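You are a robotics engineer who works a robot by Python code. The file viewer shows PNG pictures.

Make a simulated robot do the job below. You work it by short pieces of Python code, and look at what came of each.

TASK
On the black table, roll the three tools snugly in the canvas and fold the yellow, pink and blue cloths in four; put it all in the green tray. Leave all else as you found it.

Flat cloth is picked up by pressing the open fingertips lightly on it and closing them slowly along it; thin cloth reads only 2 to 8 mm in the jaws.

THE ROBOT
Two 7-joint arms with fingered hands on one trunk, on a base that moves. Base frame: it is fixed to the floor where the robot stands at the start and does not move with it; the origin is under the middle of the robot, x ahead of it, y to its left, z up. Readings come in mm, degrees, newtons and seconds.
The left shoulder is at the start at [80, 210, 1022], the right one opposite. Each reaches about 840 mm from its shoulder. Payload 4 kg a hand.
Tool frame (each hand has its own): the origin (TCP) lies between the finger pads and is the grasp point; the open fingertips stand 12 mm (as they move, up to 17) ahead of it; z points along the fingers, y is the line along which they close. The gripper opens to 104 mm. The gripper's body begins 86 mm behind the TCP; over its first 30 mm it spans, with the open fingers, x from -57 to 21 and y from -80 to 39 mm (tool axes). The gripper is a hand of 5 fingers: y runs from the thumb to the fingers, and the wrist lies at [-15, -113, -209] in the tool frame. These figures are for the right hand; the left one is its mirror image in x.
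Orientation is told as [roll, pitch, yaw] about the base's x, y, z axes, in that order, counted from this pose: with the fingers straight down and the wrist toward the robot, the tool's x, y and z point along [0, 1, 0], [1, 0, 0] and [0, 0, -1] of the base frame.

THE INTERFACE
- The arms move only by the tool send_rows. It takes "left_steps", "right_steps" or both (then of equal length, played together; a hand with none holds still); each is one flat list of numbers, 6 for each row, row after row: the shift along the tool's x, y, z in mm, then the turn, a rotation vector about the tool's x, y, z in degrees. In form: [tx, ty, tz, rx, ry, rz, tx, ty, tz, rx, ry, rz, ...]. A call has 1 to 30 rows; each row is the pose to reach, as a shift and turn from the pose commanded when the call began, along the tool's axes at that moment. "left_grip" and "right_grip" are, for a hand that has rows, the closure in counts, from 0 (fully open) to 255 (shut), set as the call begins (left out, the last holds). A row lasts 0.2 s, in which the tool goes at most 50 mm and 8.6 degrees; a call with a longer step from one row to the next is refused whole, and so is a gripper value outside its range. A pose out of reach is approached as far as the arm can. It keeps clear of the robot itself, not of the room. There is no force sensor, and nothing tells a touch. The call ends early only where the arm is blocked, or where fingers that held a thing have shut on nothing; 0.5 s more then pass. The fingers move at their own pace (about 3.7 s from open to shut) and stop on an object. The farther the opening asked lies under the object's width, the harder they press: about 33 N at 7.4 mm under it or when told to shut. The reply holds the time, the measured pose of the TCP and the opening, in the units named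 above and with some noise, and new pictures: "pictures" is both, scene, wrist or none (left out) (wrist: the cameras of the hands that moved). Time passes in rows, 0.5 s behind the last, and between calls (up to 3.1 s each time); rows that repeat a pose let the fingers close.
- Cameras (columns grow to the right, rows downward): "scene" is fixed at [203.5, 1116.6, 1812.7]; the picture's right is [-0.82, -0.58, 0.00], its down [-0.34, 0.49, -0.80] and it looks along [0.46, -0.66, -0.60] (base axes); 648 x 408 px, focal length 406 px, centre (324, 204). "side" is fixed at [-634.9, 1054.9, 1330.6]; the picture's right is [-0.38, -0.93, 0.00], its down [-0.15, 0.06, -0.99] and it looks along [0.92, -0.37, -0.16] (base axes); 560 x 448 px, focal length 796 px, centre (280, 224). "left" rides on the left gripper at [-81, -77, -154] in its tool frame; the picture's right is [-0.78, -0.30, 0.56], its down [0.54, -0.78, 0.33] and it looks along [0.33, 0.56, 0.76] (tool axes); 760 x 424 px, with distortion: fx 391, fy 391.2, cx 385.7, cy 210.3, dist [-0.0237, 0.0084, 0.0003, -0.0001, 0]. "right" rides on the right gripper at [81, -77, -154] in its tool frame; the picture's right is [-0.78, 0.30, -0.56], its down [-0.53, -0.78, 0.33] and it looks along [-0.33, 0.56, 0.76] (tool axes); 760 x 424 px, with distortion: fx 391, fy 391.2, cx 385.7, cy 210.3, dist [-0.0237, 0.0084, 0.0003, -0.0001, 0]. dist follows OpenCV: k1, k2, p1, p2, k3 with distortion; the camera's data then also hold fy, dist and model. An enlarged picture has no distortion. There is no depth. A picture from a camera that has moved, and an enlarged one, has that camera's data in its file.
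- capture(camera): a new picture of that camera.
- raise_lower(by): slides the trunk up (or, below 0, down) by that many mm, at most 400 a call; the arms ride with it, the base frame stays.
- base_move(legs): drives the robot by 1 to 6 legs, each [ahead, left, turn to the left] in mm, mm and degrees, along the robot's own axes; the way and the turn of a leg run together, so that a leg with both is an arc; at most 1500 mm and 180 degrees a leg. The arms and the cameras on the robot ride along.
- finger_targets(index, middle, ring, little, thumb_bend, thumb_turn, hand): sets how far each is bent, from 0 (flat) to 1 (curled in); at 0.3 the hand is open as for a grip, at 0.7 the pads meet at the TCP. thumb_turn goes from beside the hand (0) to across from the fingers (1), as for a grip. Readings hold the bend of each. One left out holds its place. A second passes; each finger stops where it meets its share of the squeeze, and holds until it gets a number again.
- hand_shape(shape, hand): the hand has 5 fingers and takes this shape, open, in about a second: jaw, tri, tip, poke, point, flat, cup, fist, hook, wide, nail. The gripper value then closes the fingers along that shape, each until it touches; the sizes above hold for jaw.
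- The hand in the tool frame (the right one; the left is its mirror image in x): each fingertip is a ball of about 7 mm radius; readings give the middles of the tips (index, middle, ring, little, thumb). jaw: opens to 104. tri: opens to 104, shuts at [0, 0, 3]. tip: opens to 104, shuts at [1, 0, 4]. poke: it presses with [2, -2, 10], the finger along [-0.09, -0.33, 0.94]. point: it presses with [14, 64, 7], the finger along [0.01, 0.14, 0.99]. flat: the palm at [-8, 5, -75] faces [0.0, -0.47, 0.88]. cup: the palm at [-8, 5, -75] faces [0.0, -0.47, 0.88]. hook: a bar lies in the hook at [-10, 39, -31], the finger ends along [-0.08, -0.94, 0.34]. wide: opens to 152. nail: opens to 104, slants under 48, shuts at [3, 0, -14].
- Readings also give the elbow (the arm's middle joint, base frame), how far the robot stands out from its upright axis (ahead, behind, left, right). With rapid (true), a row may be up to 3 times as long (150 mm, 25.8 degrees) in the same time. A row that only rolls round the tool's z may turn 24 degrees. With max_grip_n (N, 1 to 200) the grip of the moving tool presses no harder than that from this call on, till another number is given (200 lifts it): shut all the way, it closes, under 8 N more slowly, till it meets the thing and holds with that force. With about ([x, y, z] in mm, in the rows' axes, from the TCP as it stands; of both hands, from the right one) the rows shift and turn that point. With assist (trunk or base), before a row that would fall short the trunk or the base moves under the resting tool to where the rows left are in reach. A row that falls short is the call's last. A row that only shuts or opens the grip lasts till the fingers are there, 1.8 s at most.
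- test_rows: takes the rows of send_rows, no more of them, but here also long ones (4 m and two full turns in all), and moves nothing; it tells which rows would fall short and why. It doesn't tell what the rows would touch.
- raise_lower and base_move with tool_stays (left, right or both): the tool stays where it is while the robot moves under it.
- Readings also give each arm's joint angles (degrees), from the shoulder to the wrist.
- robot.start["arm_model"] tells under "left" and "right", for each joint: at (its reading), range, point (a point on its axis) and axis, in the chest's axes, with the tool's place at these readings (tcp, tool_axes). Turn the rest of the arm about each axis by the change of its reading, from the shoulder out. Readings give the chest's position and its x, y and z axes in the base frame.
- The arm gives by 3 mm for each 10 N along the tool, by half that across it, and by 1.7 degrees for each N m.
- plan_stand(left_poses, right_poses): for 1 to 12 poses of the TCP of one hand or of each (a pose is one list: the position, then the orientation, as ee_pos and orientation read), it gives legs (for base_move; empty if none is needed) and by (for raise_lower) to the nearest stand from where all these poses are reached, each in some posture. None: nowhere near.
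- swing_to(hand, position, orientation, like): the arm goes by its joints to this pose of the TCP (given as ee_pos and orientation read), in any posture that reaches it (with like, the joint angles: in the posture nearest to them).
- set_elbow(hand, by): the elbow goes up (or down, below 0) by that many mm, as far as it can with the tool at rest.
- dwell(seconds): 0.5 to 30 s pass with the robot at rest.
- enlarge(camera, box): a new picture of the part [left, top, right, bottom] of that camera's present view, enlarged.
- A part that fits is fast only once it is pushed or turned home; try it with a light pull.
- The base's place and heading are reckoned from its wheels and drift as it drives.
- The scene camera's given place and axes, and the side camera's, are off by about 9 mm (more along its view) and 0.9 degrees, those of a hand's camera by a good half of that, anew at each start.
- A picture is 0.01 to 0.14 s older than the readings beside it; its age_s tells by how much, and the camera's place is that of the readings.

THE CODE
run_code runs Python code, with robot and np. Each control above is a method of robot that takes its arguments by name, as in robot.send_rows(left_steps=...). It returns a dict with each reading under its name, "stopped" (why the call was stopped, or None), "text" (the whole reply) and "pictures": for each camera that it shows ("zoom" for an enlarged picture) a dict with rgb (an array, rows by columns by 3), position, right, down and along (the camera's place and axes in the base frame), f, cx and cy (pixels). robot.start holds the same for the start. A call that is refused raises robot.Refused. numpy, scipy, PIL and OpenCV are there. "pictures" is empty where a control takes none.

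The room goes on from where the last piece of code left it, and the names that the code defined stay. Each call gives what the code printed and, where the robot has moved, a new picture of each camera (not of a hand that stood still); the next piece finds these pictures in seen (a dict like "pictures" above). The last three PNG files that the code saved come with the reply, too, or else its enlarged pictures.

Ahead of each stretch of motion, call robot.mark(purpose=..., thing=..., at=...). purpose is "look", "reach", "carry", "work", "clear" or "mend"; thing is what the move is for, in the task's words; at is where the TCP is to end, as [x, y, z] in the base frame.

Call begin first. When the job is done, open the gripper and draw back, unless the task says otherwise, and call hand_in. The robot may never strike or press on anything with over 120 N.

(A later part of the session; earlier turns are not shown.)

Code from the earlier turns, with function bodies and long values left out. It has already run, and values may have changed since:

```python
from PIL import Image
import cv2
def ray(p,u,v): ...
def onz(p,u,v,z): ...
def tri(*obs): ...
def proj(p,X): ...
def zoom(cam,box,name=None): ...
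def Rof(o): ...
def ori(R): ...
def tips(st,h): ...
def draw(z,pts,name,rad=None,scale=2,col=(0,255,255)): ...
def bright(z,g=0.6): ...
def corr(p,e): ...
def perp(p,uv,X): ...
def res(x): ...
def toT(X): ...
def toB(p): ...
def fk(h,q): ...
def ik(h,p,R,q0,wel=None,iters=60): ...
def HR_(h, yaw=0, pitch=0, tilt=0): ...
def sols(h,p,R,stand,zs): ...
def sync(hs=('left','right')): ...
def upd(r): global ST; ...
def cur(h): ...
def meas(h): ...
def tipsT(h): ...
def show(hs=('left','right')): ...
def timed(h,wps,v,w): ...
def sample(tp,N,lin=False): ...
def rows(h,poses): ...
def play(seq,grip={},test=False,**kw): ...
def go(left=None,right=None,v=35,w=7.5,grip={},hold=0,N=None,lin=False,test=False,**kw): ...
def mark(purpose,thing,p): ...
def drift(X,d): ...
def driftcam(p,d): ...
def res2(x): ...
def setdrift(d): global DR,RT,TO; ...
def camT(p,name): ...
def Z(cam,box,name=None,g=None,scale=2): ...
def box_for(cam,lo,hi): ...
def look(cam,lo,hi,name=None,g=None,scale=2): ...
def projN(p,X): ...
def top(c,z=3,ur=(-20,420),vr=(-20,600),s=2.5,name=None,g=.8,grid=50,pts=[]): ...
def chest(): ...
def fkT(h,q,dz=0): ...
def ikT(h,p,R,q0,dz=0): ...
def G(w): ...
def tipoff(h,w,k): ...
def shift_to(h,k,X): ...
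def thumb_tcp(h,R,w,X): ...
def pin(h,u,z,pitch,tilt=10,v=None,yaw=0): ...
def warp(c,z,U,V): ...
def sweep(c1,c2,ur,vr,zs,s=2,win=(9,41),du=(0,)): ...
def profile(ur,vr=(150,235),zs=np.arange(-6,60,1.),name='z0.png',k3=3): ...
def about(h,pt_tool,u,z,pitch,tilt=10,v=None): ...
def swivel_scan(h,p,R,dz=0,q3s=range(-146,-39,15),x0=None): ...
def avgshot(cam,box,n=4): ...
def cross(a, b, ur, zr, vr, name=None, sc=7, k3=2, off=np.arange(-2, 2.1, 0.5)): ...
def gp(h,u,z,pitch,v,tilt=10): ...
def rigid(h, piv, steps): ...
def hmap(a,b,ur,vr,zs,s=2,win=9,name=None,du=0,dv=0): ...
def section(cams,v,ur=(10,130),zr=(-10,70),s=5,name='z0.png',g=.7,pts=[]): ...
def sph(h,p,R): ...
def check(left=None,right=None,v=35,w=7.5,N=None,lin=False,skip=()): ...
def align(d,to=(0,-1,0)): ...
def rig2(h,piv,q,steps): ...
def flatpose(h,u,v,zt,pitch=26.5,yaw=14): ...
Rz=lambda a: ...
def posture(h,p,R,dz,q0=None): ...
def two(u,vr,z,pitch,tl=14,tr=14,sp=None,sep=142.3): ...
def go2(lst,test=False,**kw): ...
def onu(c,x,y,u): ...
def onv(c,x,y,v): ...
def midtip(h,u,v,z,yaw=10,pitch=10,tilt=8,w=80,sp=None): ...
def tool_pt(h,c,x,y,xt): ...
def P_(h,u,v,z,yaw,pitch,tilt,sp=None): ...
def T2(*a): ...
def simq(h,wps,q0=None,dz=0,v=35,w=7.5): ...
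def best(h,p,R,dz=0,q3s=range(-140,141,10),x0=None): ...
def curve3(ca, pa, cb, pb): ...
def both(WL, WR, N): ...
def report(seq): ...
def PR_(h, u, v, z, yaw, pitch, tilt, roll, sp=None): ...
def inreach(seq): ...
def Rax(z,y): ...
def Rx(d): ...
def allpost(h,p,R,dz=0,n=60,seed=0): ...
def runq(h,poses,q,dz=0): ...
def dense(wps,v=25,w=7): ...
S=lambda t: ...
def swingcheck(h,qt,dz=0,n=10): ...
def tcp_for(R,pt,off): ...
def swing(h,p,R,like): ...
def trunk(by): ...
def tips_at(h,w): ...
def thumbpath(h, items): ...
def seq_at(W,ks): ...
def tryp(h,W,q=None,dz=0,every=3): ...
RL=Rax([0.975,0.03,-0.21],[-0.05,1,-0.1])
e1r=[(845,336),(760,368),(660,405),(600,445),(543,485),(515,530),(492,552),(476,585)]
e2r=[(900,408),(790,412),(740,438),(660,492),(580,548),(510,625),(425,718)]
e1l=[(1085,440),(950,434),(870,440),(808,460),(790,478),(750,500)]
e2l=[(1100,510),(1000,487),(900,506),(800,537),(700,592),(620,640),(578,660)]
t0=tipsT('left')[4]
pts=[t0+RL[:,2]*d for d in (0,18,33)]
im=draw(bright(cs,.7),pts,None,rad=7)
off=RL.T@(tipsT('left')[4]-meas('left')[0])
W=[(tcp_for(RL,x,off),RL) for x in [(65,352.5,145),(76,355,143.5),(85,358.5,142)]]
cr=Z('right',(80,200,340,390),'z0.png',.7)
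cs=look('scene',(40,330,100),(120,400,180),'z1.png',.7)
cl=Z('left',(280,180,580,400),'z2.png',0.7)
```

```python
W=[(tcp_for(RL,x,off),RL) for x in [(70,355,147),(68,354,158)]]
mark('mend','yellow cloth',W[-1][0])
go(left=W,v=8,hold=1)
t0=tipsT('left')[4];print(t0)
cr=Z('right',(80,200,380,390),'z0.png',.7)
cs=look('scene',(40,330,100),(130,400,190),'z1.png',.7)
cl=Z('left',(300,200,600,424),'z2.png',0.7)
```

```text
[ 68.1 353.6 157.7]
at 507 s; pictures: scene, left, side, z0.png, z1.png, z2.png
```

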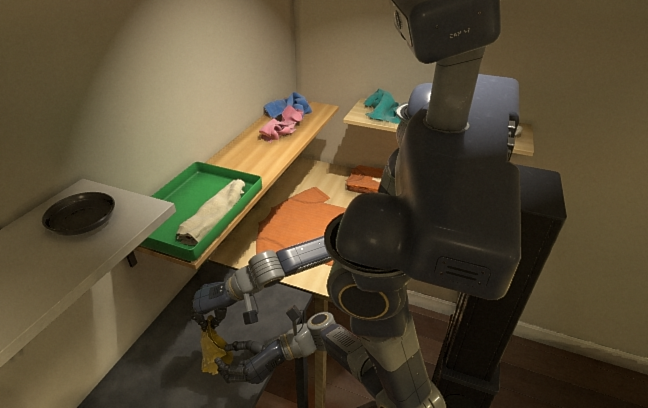

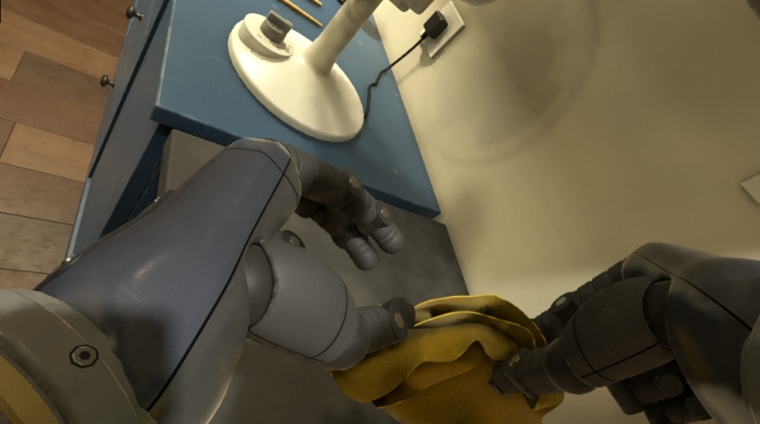

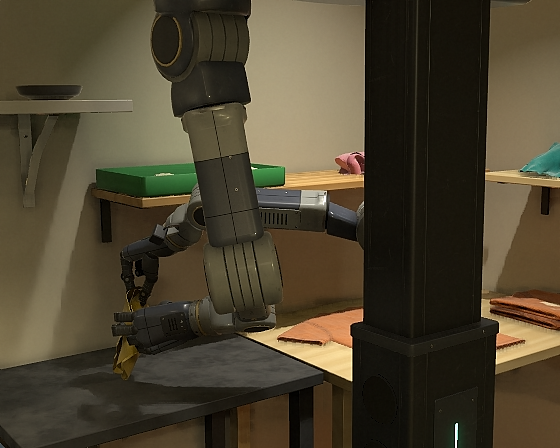

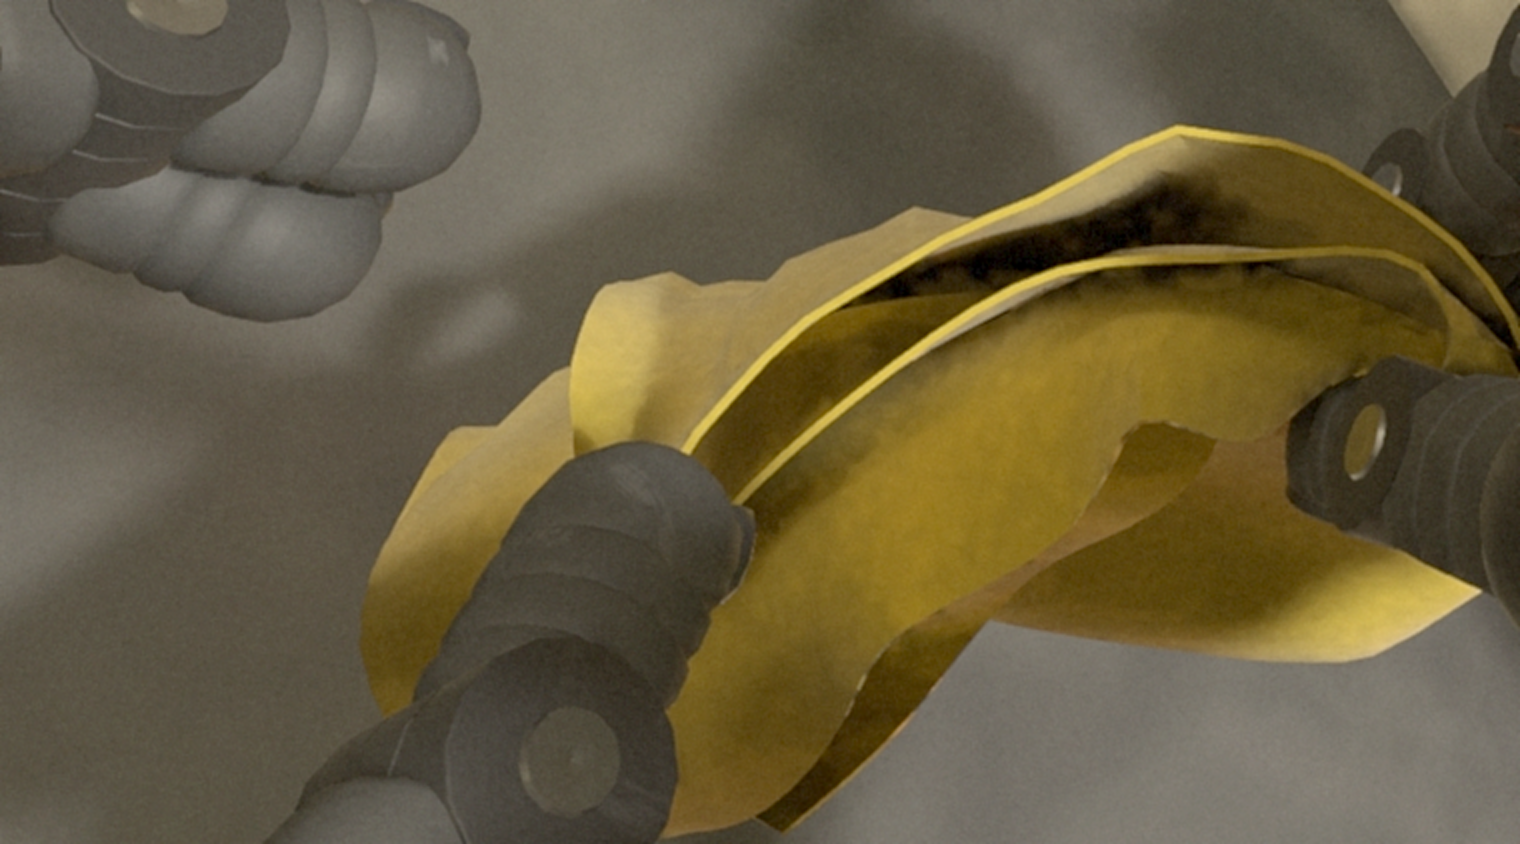

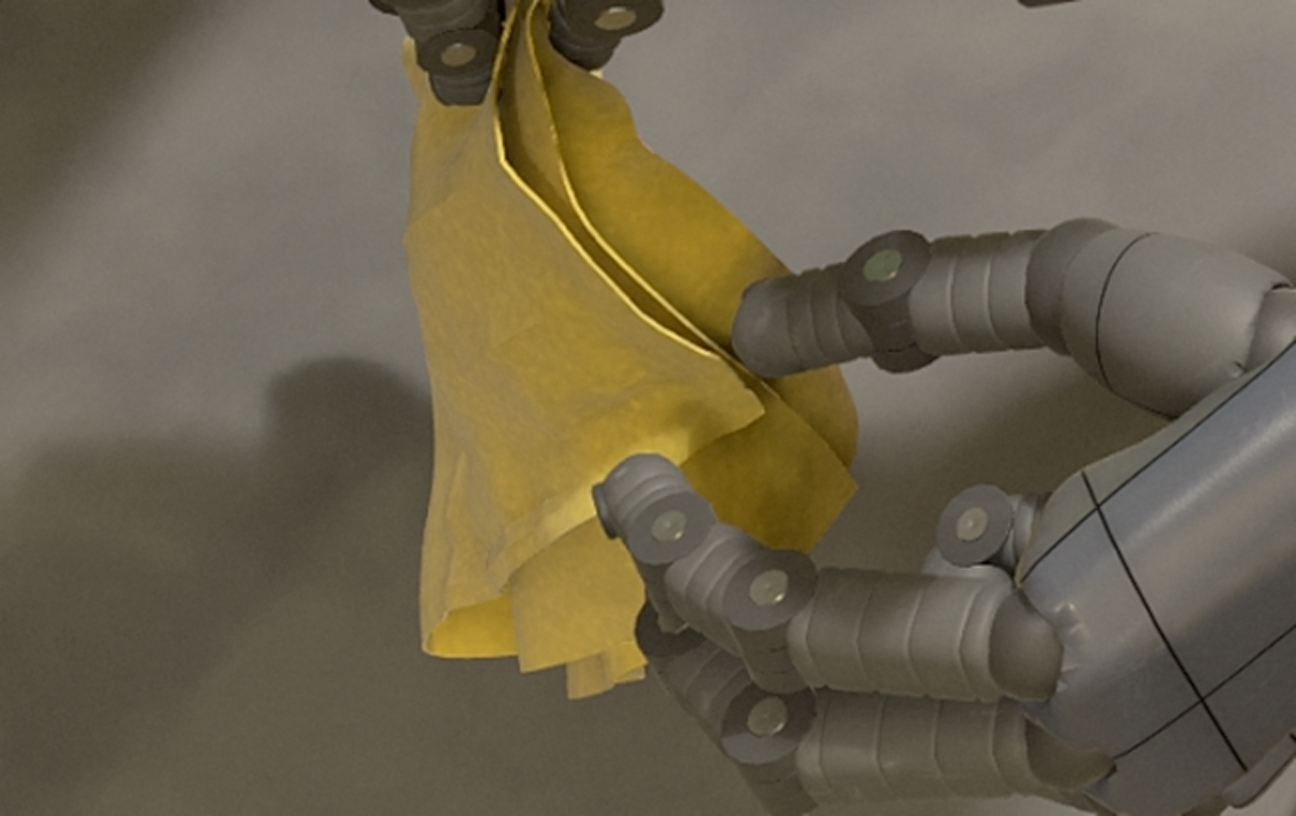

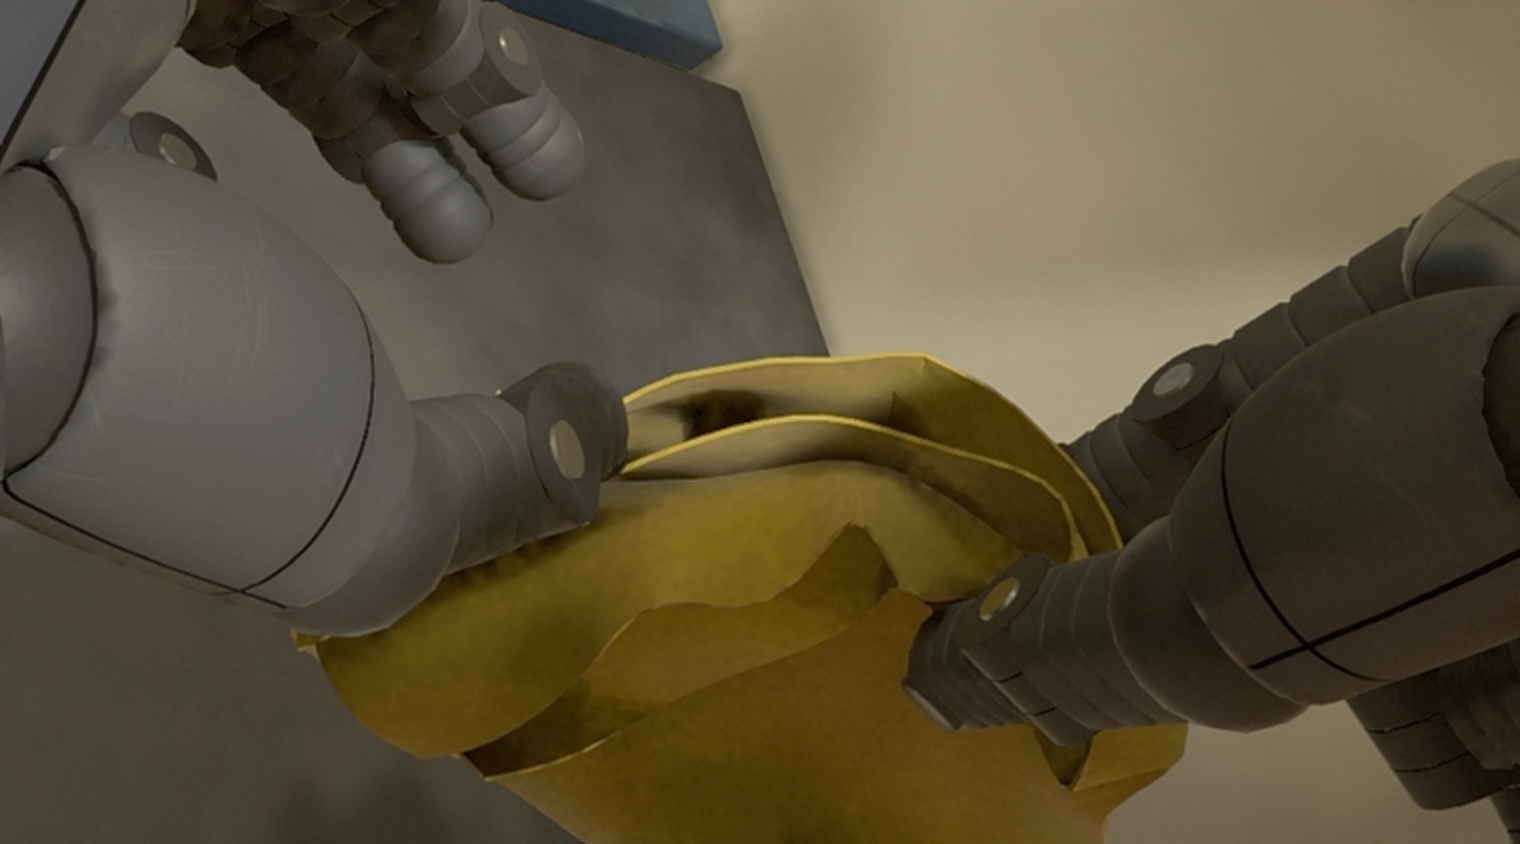

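```python
e1r=[(1178,130),(1060,190),(940,242),(830,305),(750,378),(688,450),(640,520)]
e2r=[(1200,258),(1080,268),(1000,300),(900,362),(800,442),(738,500),(660,590)]
e1s=[(505,163),(560,222),(610,283),(660,330),(715,355),(755,393),(764,411)]
e2s=[(562,175),(585,222),(640,282),(690,330),(735,358),(790,405),(857,487)]
for x in curve3(cs,e1s,cr,e1r): print('e1',x)
for x in curve3(cs,e2s,cr,e2r): print('e2',x)
print('thumb',T2((cs,783,327),(cr,630,540)),T2((cl,565,425),(cs,783,327)),t0)
```

```text
e1 [115.6, 356.3, 185.4, 0.0]
e1 [105.0, 358.1, 176.9, 0.1]
e1 [95.3, 360.1, 167.3, 0.0]
e1 [87.3, 359.6, 157.5, 0.1]
e1 [79.3, 356.6, 150.5, 0.0]
e1 [76.3, 354.4, 139.9, 2.1]
e1 [76.5, 354.5, 136.0, 3.6]
e2 [111.2, 348.8, 174.6, 0.0]
e2 [105.4, 352.0, 168.5, 0.0]
e2 [95.5, 353.0, 158.0, 0.1]
e2 [88.1, 351.7, 146.0, 0.0]
e2 [81.7, 349.4, 138.2, 0.0]
e2 [76.9, 348.2, 129.0, 4.3]
e2 [73.3, 348.5, 115.7, 13.2]
thumb (array([ 66.8, 353. , 161. ]), [0.4, 0.4]) (array([ 66.4, 352.8, 159.4]), [0.8, 0.8]) [ 68.1 353.6 157.7]
at 507 s; pictures: none, as the robot has not moved
```

```python
W=[(tcp_for(RL,x,off),RL) for x in [(69,344,156),(77,343,151.5),(79,351,150),(82,360,148),(86,369,145)]]
mark('mend','yellow cloth',W[-1][0])
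go(left=W,v=7)
t0=tipsT('left')[4];print(t0)
cr=Z('right',(80,170,380,360),'z0.png',.7)
cs=look('scene',(40,330,100),(130,400,190),'z1.png',.7)
cl=Z('left',(300,200,600,424),'z2.png',0.7)
```

```text
[ 85.8 368.9 144.5]
at 509 s; pictures: scene, left, side, z0.png, z1.png, z2.png
```

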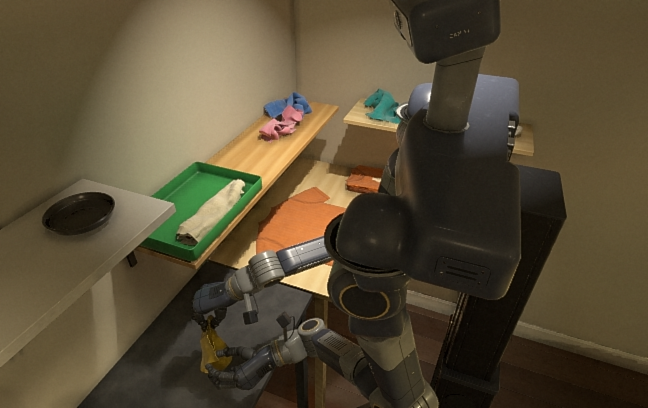

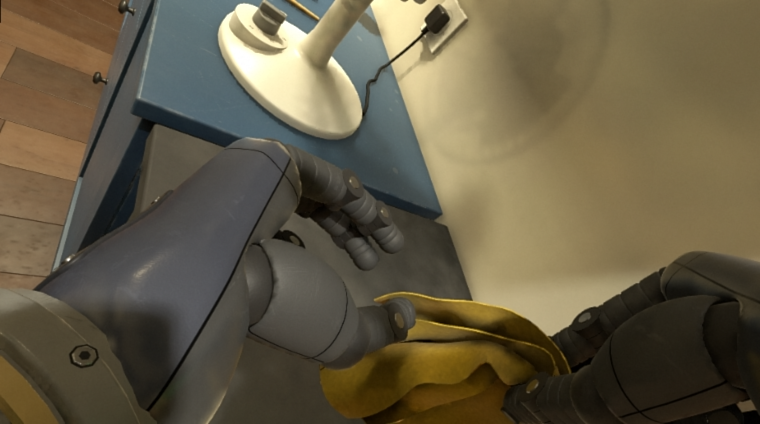

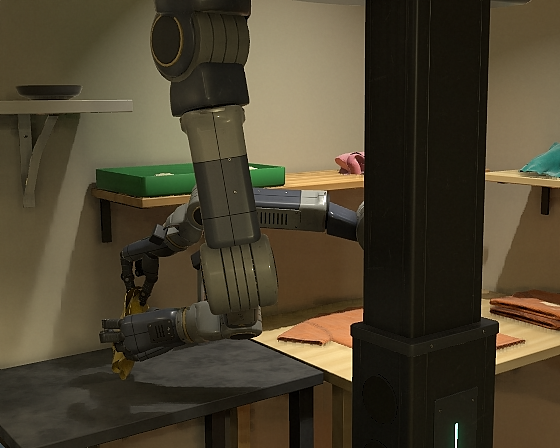

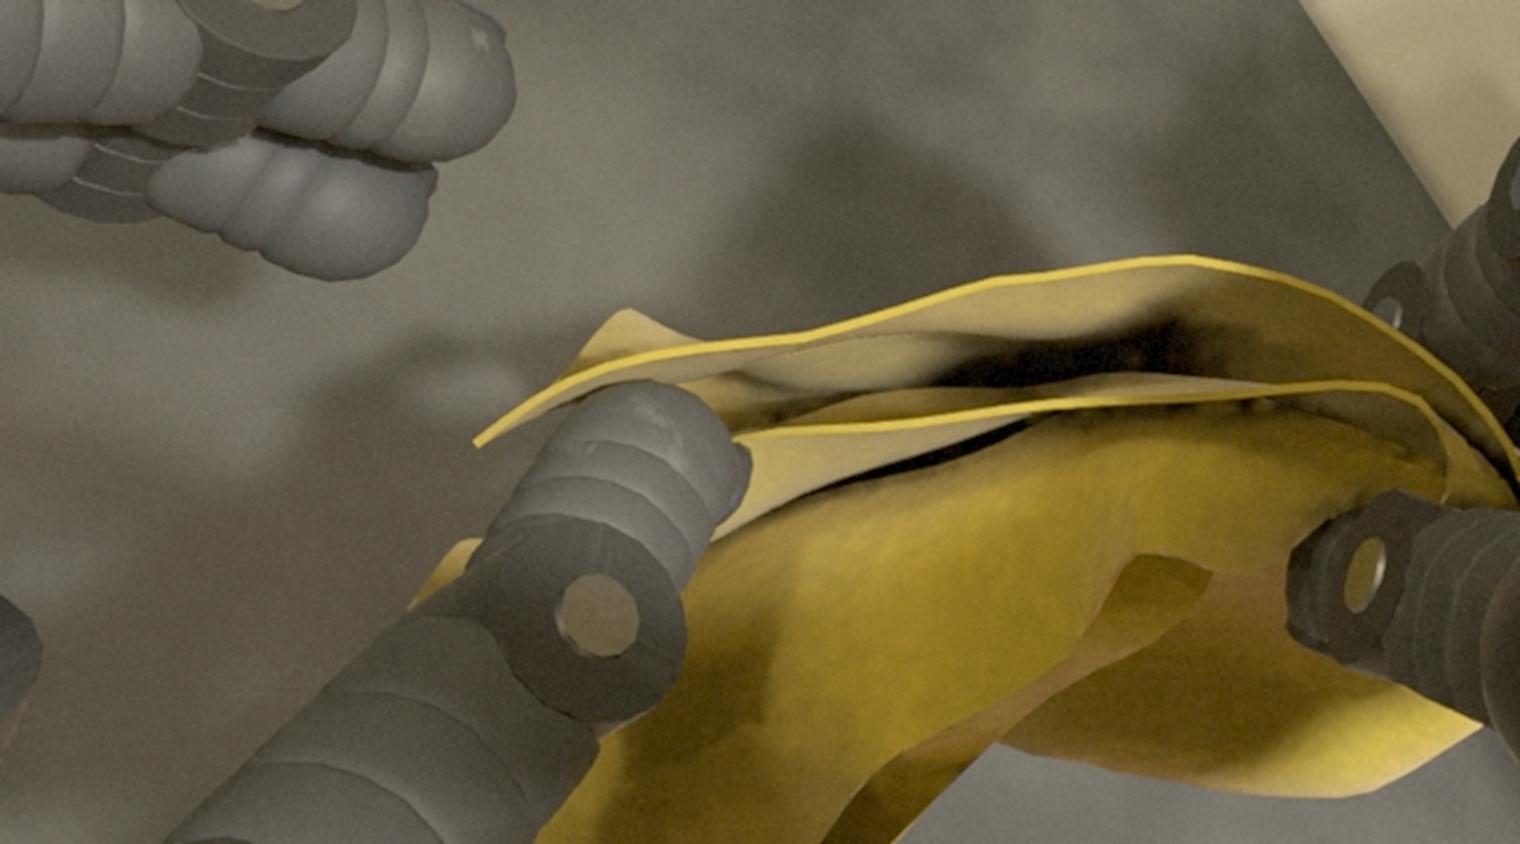

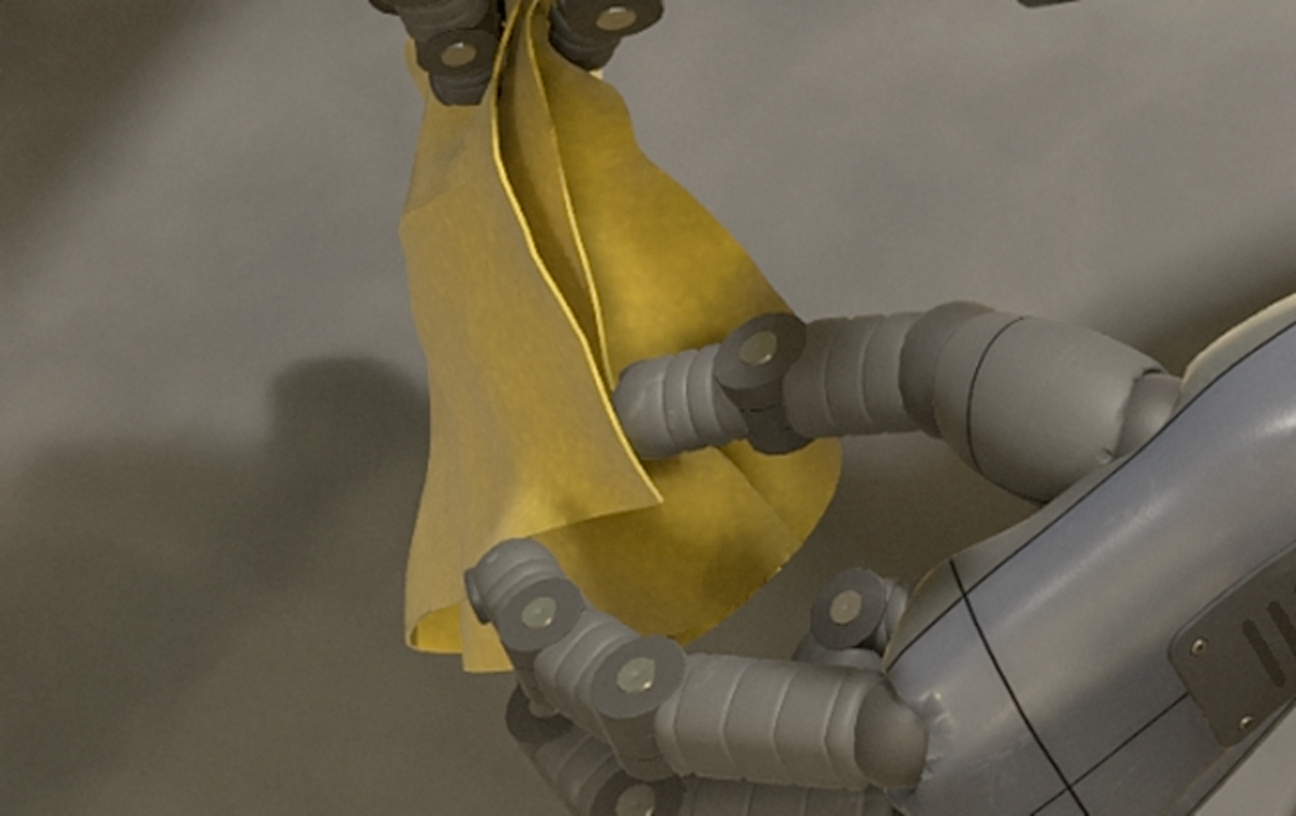

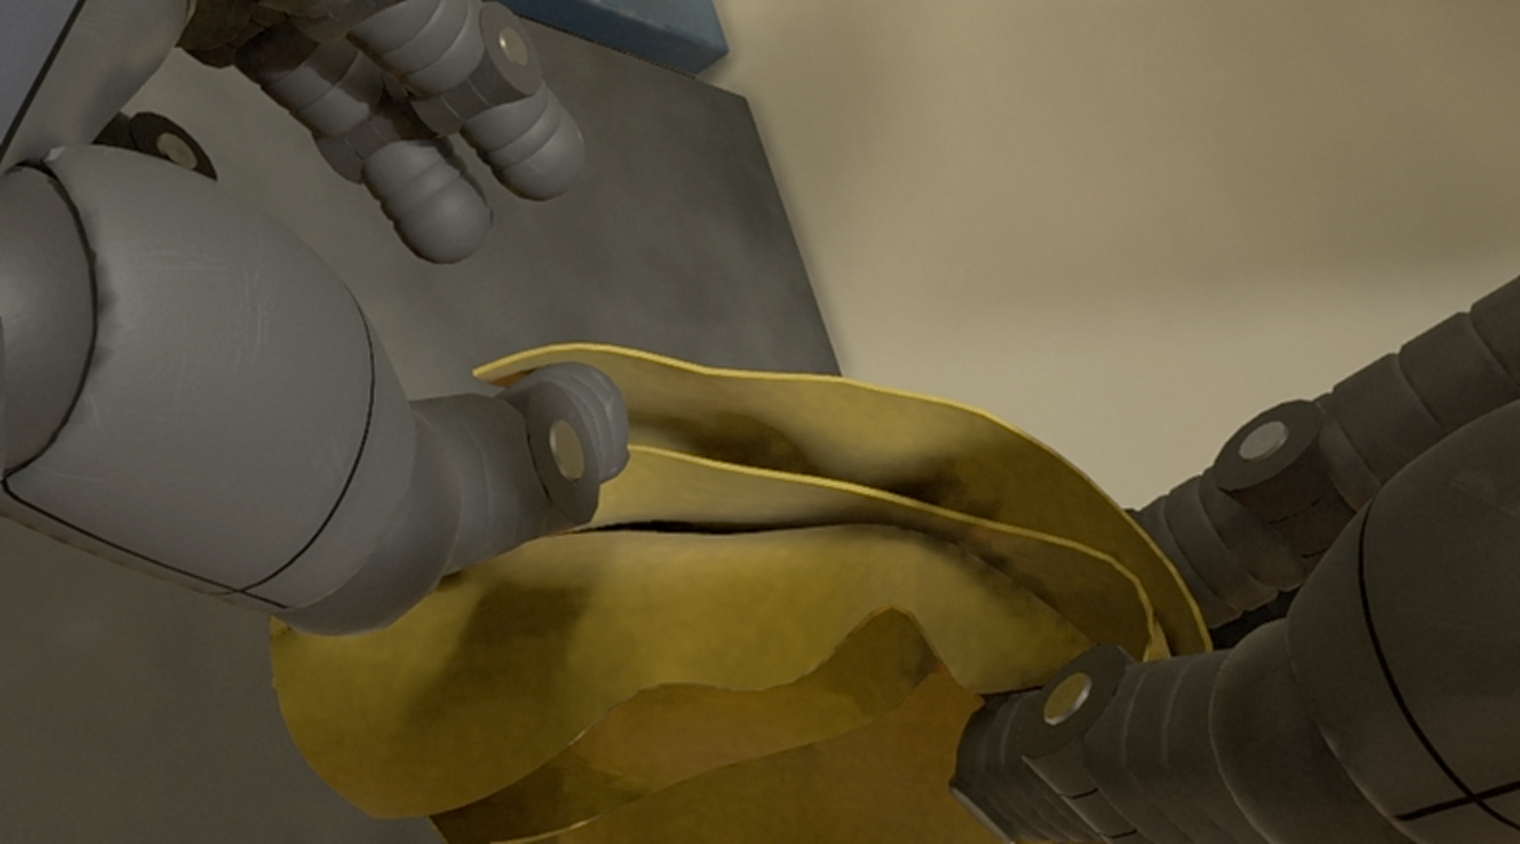

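```python
e1r=[(1180,260),(990,282),(810,335),(700,348),(620,364),(550,392),(477,443)]
e2r=[(1200,395),(1050,405),(900,425),(740,437),(650,450)]
e1s=[(535,255),(580,335),(612,410),(640,465),(662,500)]
e2s=[(580,240),(598,310),(608,380)]
for x in curve3(cs,e1s,cr,e1r): print('e1',x)
for x in curve3(cs,e2s,cr,e2r): print('e2',x)
print('corner',T2((cs,662,500),(cr,477,443),(cl,474,373)))
print('thumb',T2((cs,665,410),(cr,635,475)),T2((cl,565,425),(cs,665,410)),t0)
print([onv(cs,x/2,y/2,379).round() for x,y in [(600,517),(545,535)]])
```

```text
e1 [106.2, 364.1, 174.8, 0.1]
e1 [95.9, 368.9, 164.2, 0.1]
e1 [87.2, 374.8, 155.6, 0.0]
e1 [81.1, 377.7, 147.1, 0.0]
e1 [77.9, 378.0, 139.1, 0.0]
e2 [105.4, 354.3, 166.3, 0.0]
e2 [99.6, 359.9, 156.8, 0.0]
e2 [95.7, 365.6, 146.5, 0.1]
corner (array([ 78. , 377.9, 138.1]), [0.4, 0.3, 0.6])
thumb (array([ 82.8, 367.7, 148.3]), [0.3, 0.3]) (array([ 82.6, 367.5, 147.2]), [0.4, 0.4]) [ 85.8 368.9 144.5]
[array([ 92., 379., 127.]), array([105., 379., 114.])]
at 509 s; pictures: none, as the robot has not moved
```

```python
W=[(tcp_for(RL,x,off),RL) for x in [(95,372.5,140.5)]]
go(left=W,v=5)
t0=tipsT('left')[4];print(t0)
cr=Z('right',(80,170,380,360),'z0.png',.7)
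cs=look('scene',(40,330,100),(130,400,190),'z1.png',.7)
cl=Z('left',(300,200,600,424),'z2.png',0.7)
```

```text
[ 94.8 371.7 140.5]
at 510 s; pictures: scene, left, side, z0.png, z1.png, z2.png
```

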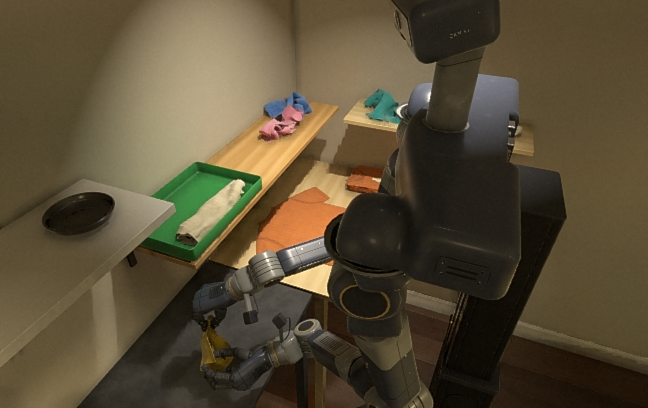

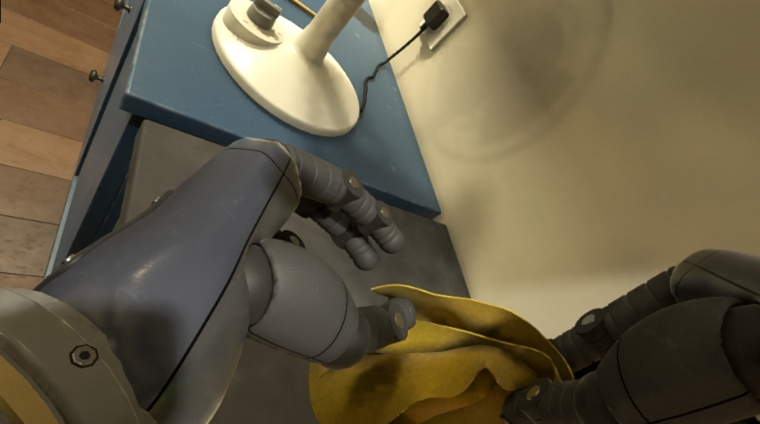

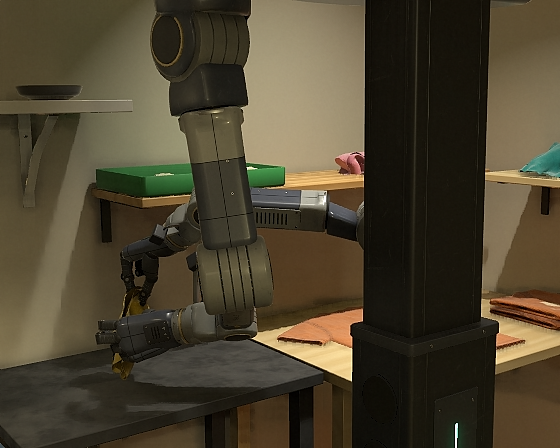

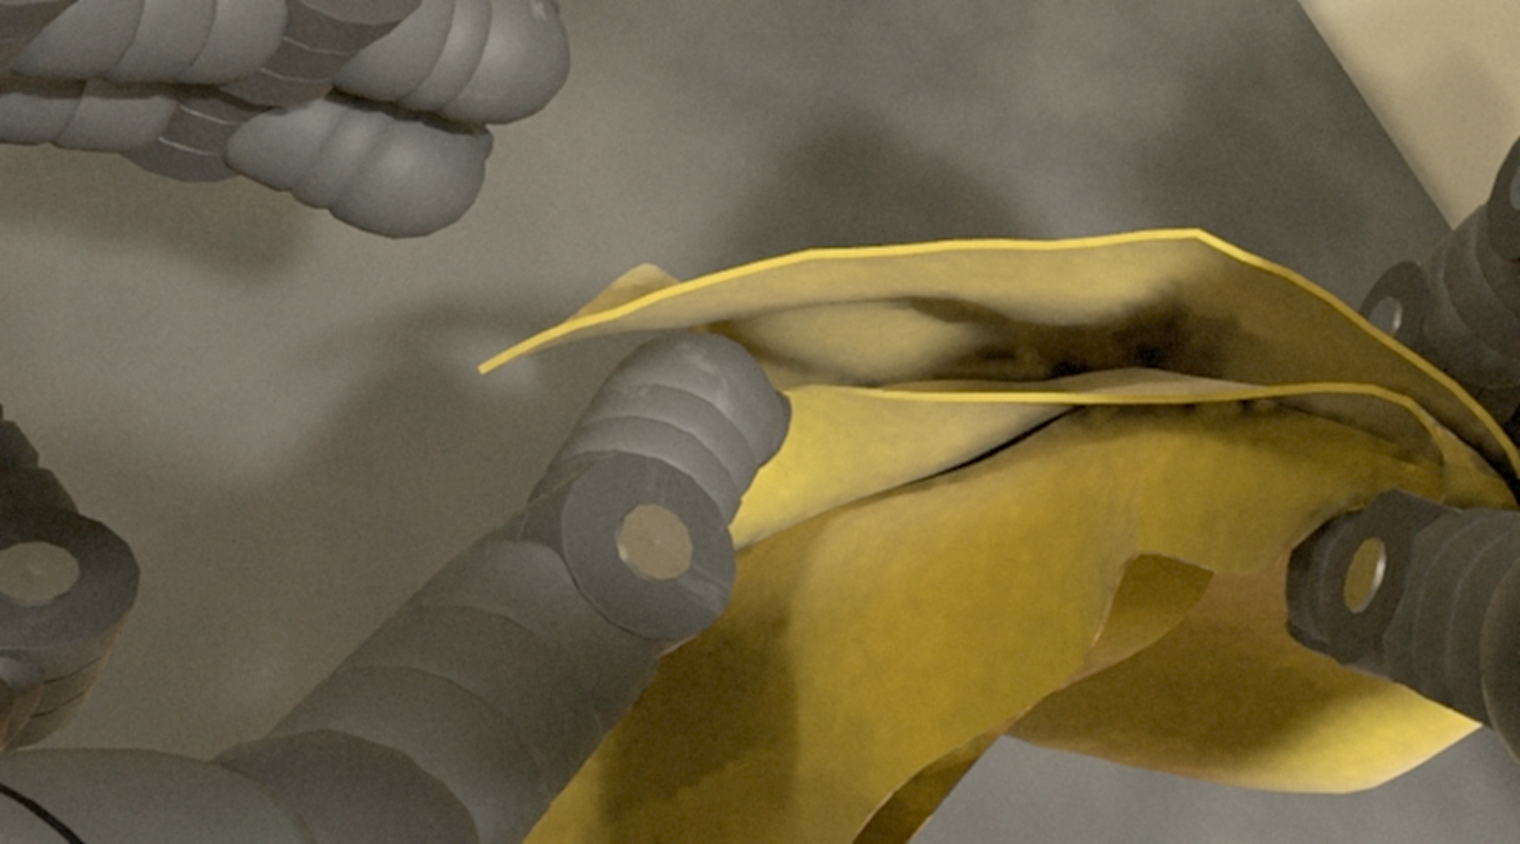

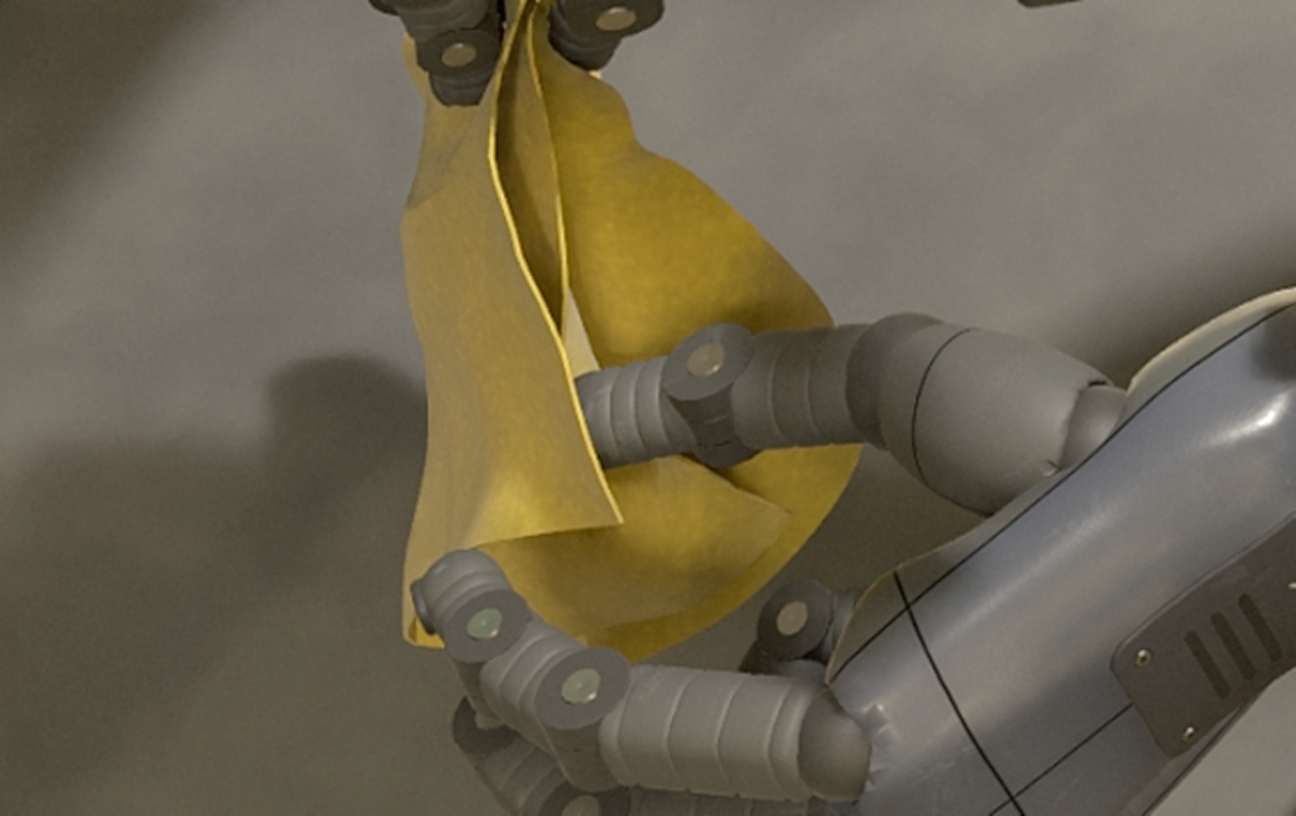

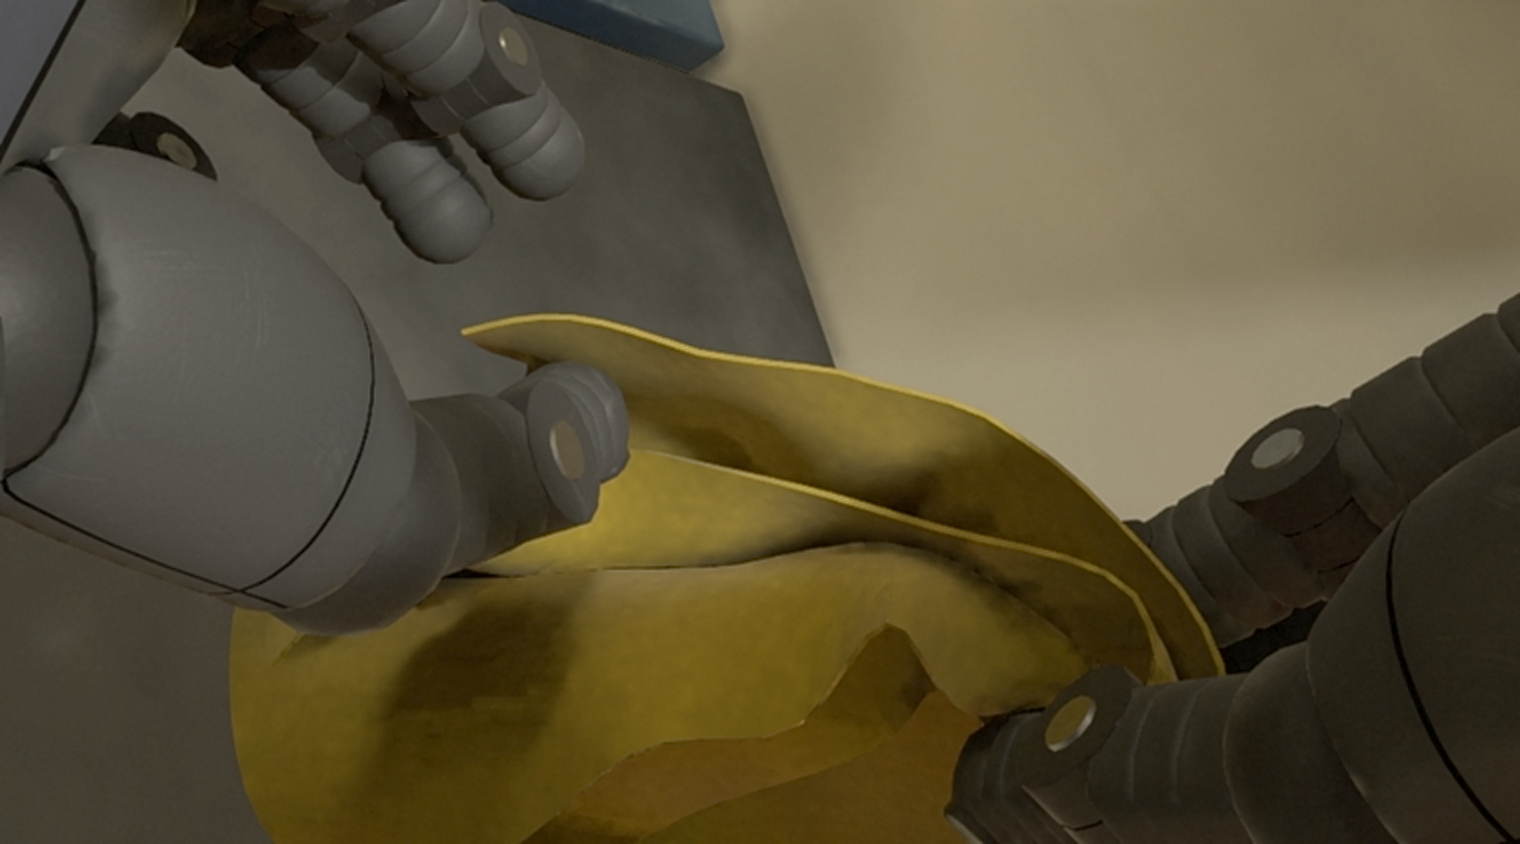

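```python
print('corner',T2((cs,622,523),(cr,481,371),(cl,464,331)))
p,R=cur('left');print(p)
go(left=[(p-R[:,1]*7+R[:,2]*1.5,R)],N=6,lin=True,grip={'left':255},max_grip_n=20,hold=1)
show(['left']);print(tipsT('left')[[0,1,4]])
cr=Z('right',(80,170,380,360),'z0.png',.7)
cs=look('scene',(40,330,100),(130,400,190),'z1.png',.7)
cl=Z('left',(300,200,600,424),'z2.png',0.7)
```

```text
corner (array([ 81.9, 384. , 138.4]), [0.2, 0.2, 0.4])
[ 90.7 391.  139.9]
left t 511.9 pos [ 92.3 383.6 140.5] err [-0.2 -0.5  0.2] rot err [ 0.3  0.2 -0. ] open 0.0 elbow [-336.  415.  310.] q [  8. -10. -41.  68.  87.  70.  23.]
[[ 97.7 382.3 149.9]
 [ 92.4 380.6 132.2]
 [ 91.9 387.8 140.6]]
at 513 s; pictures: scene, left, side, z0.png, z1.png, z2.png
```

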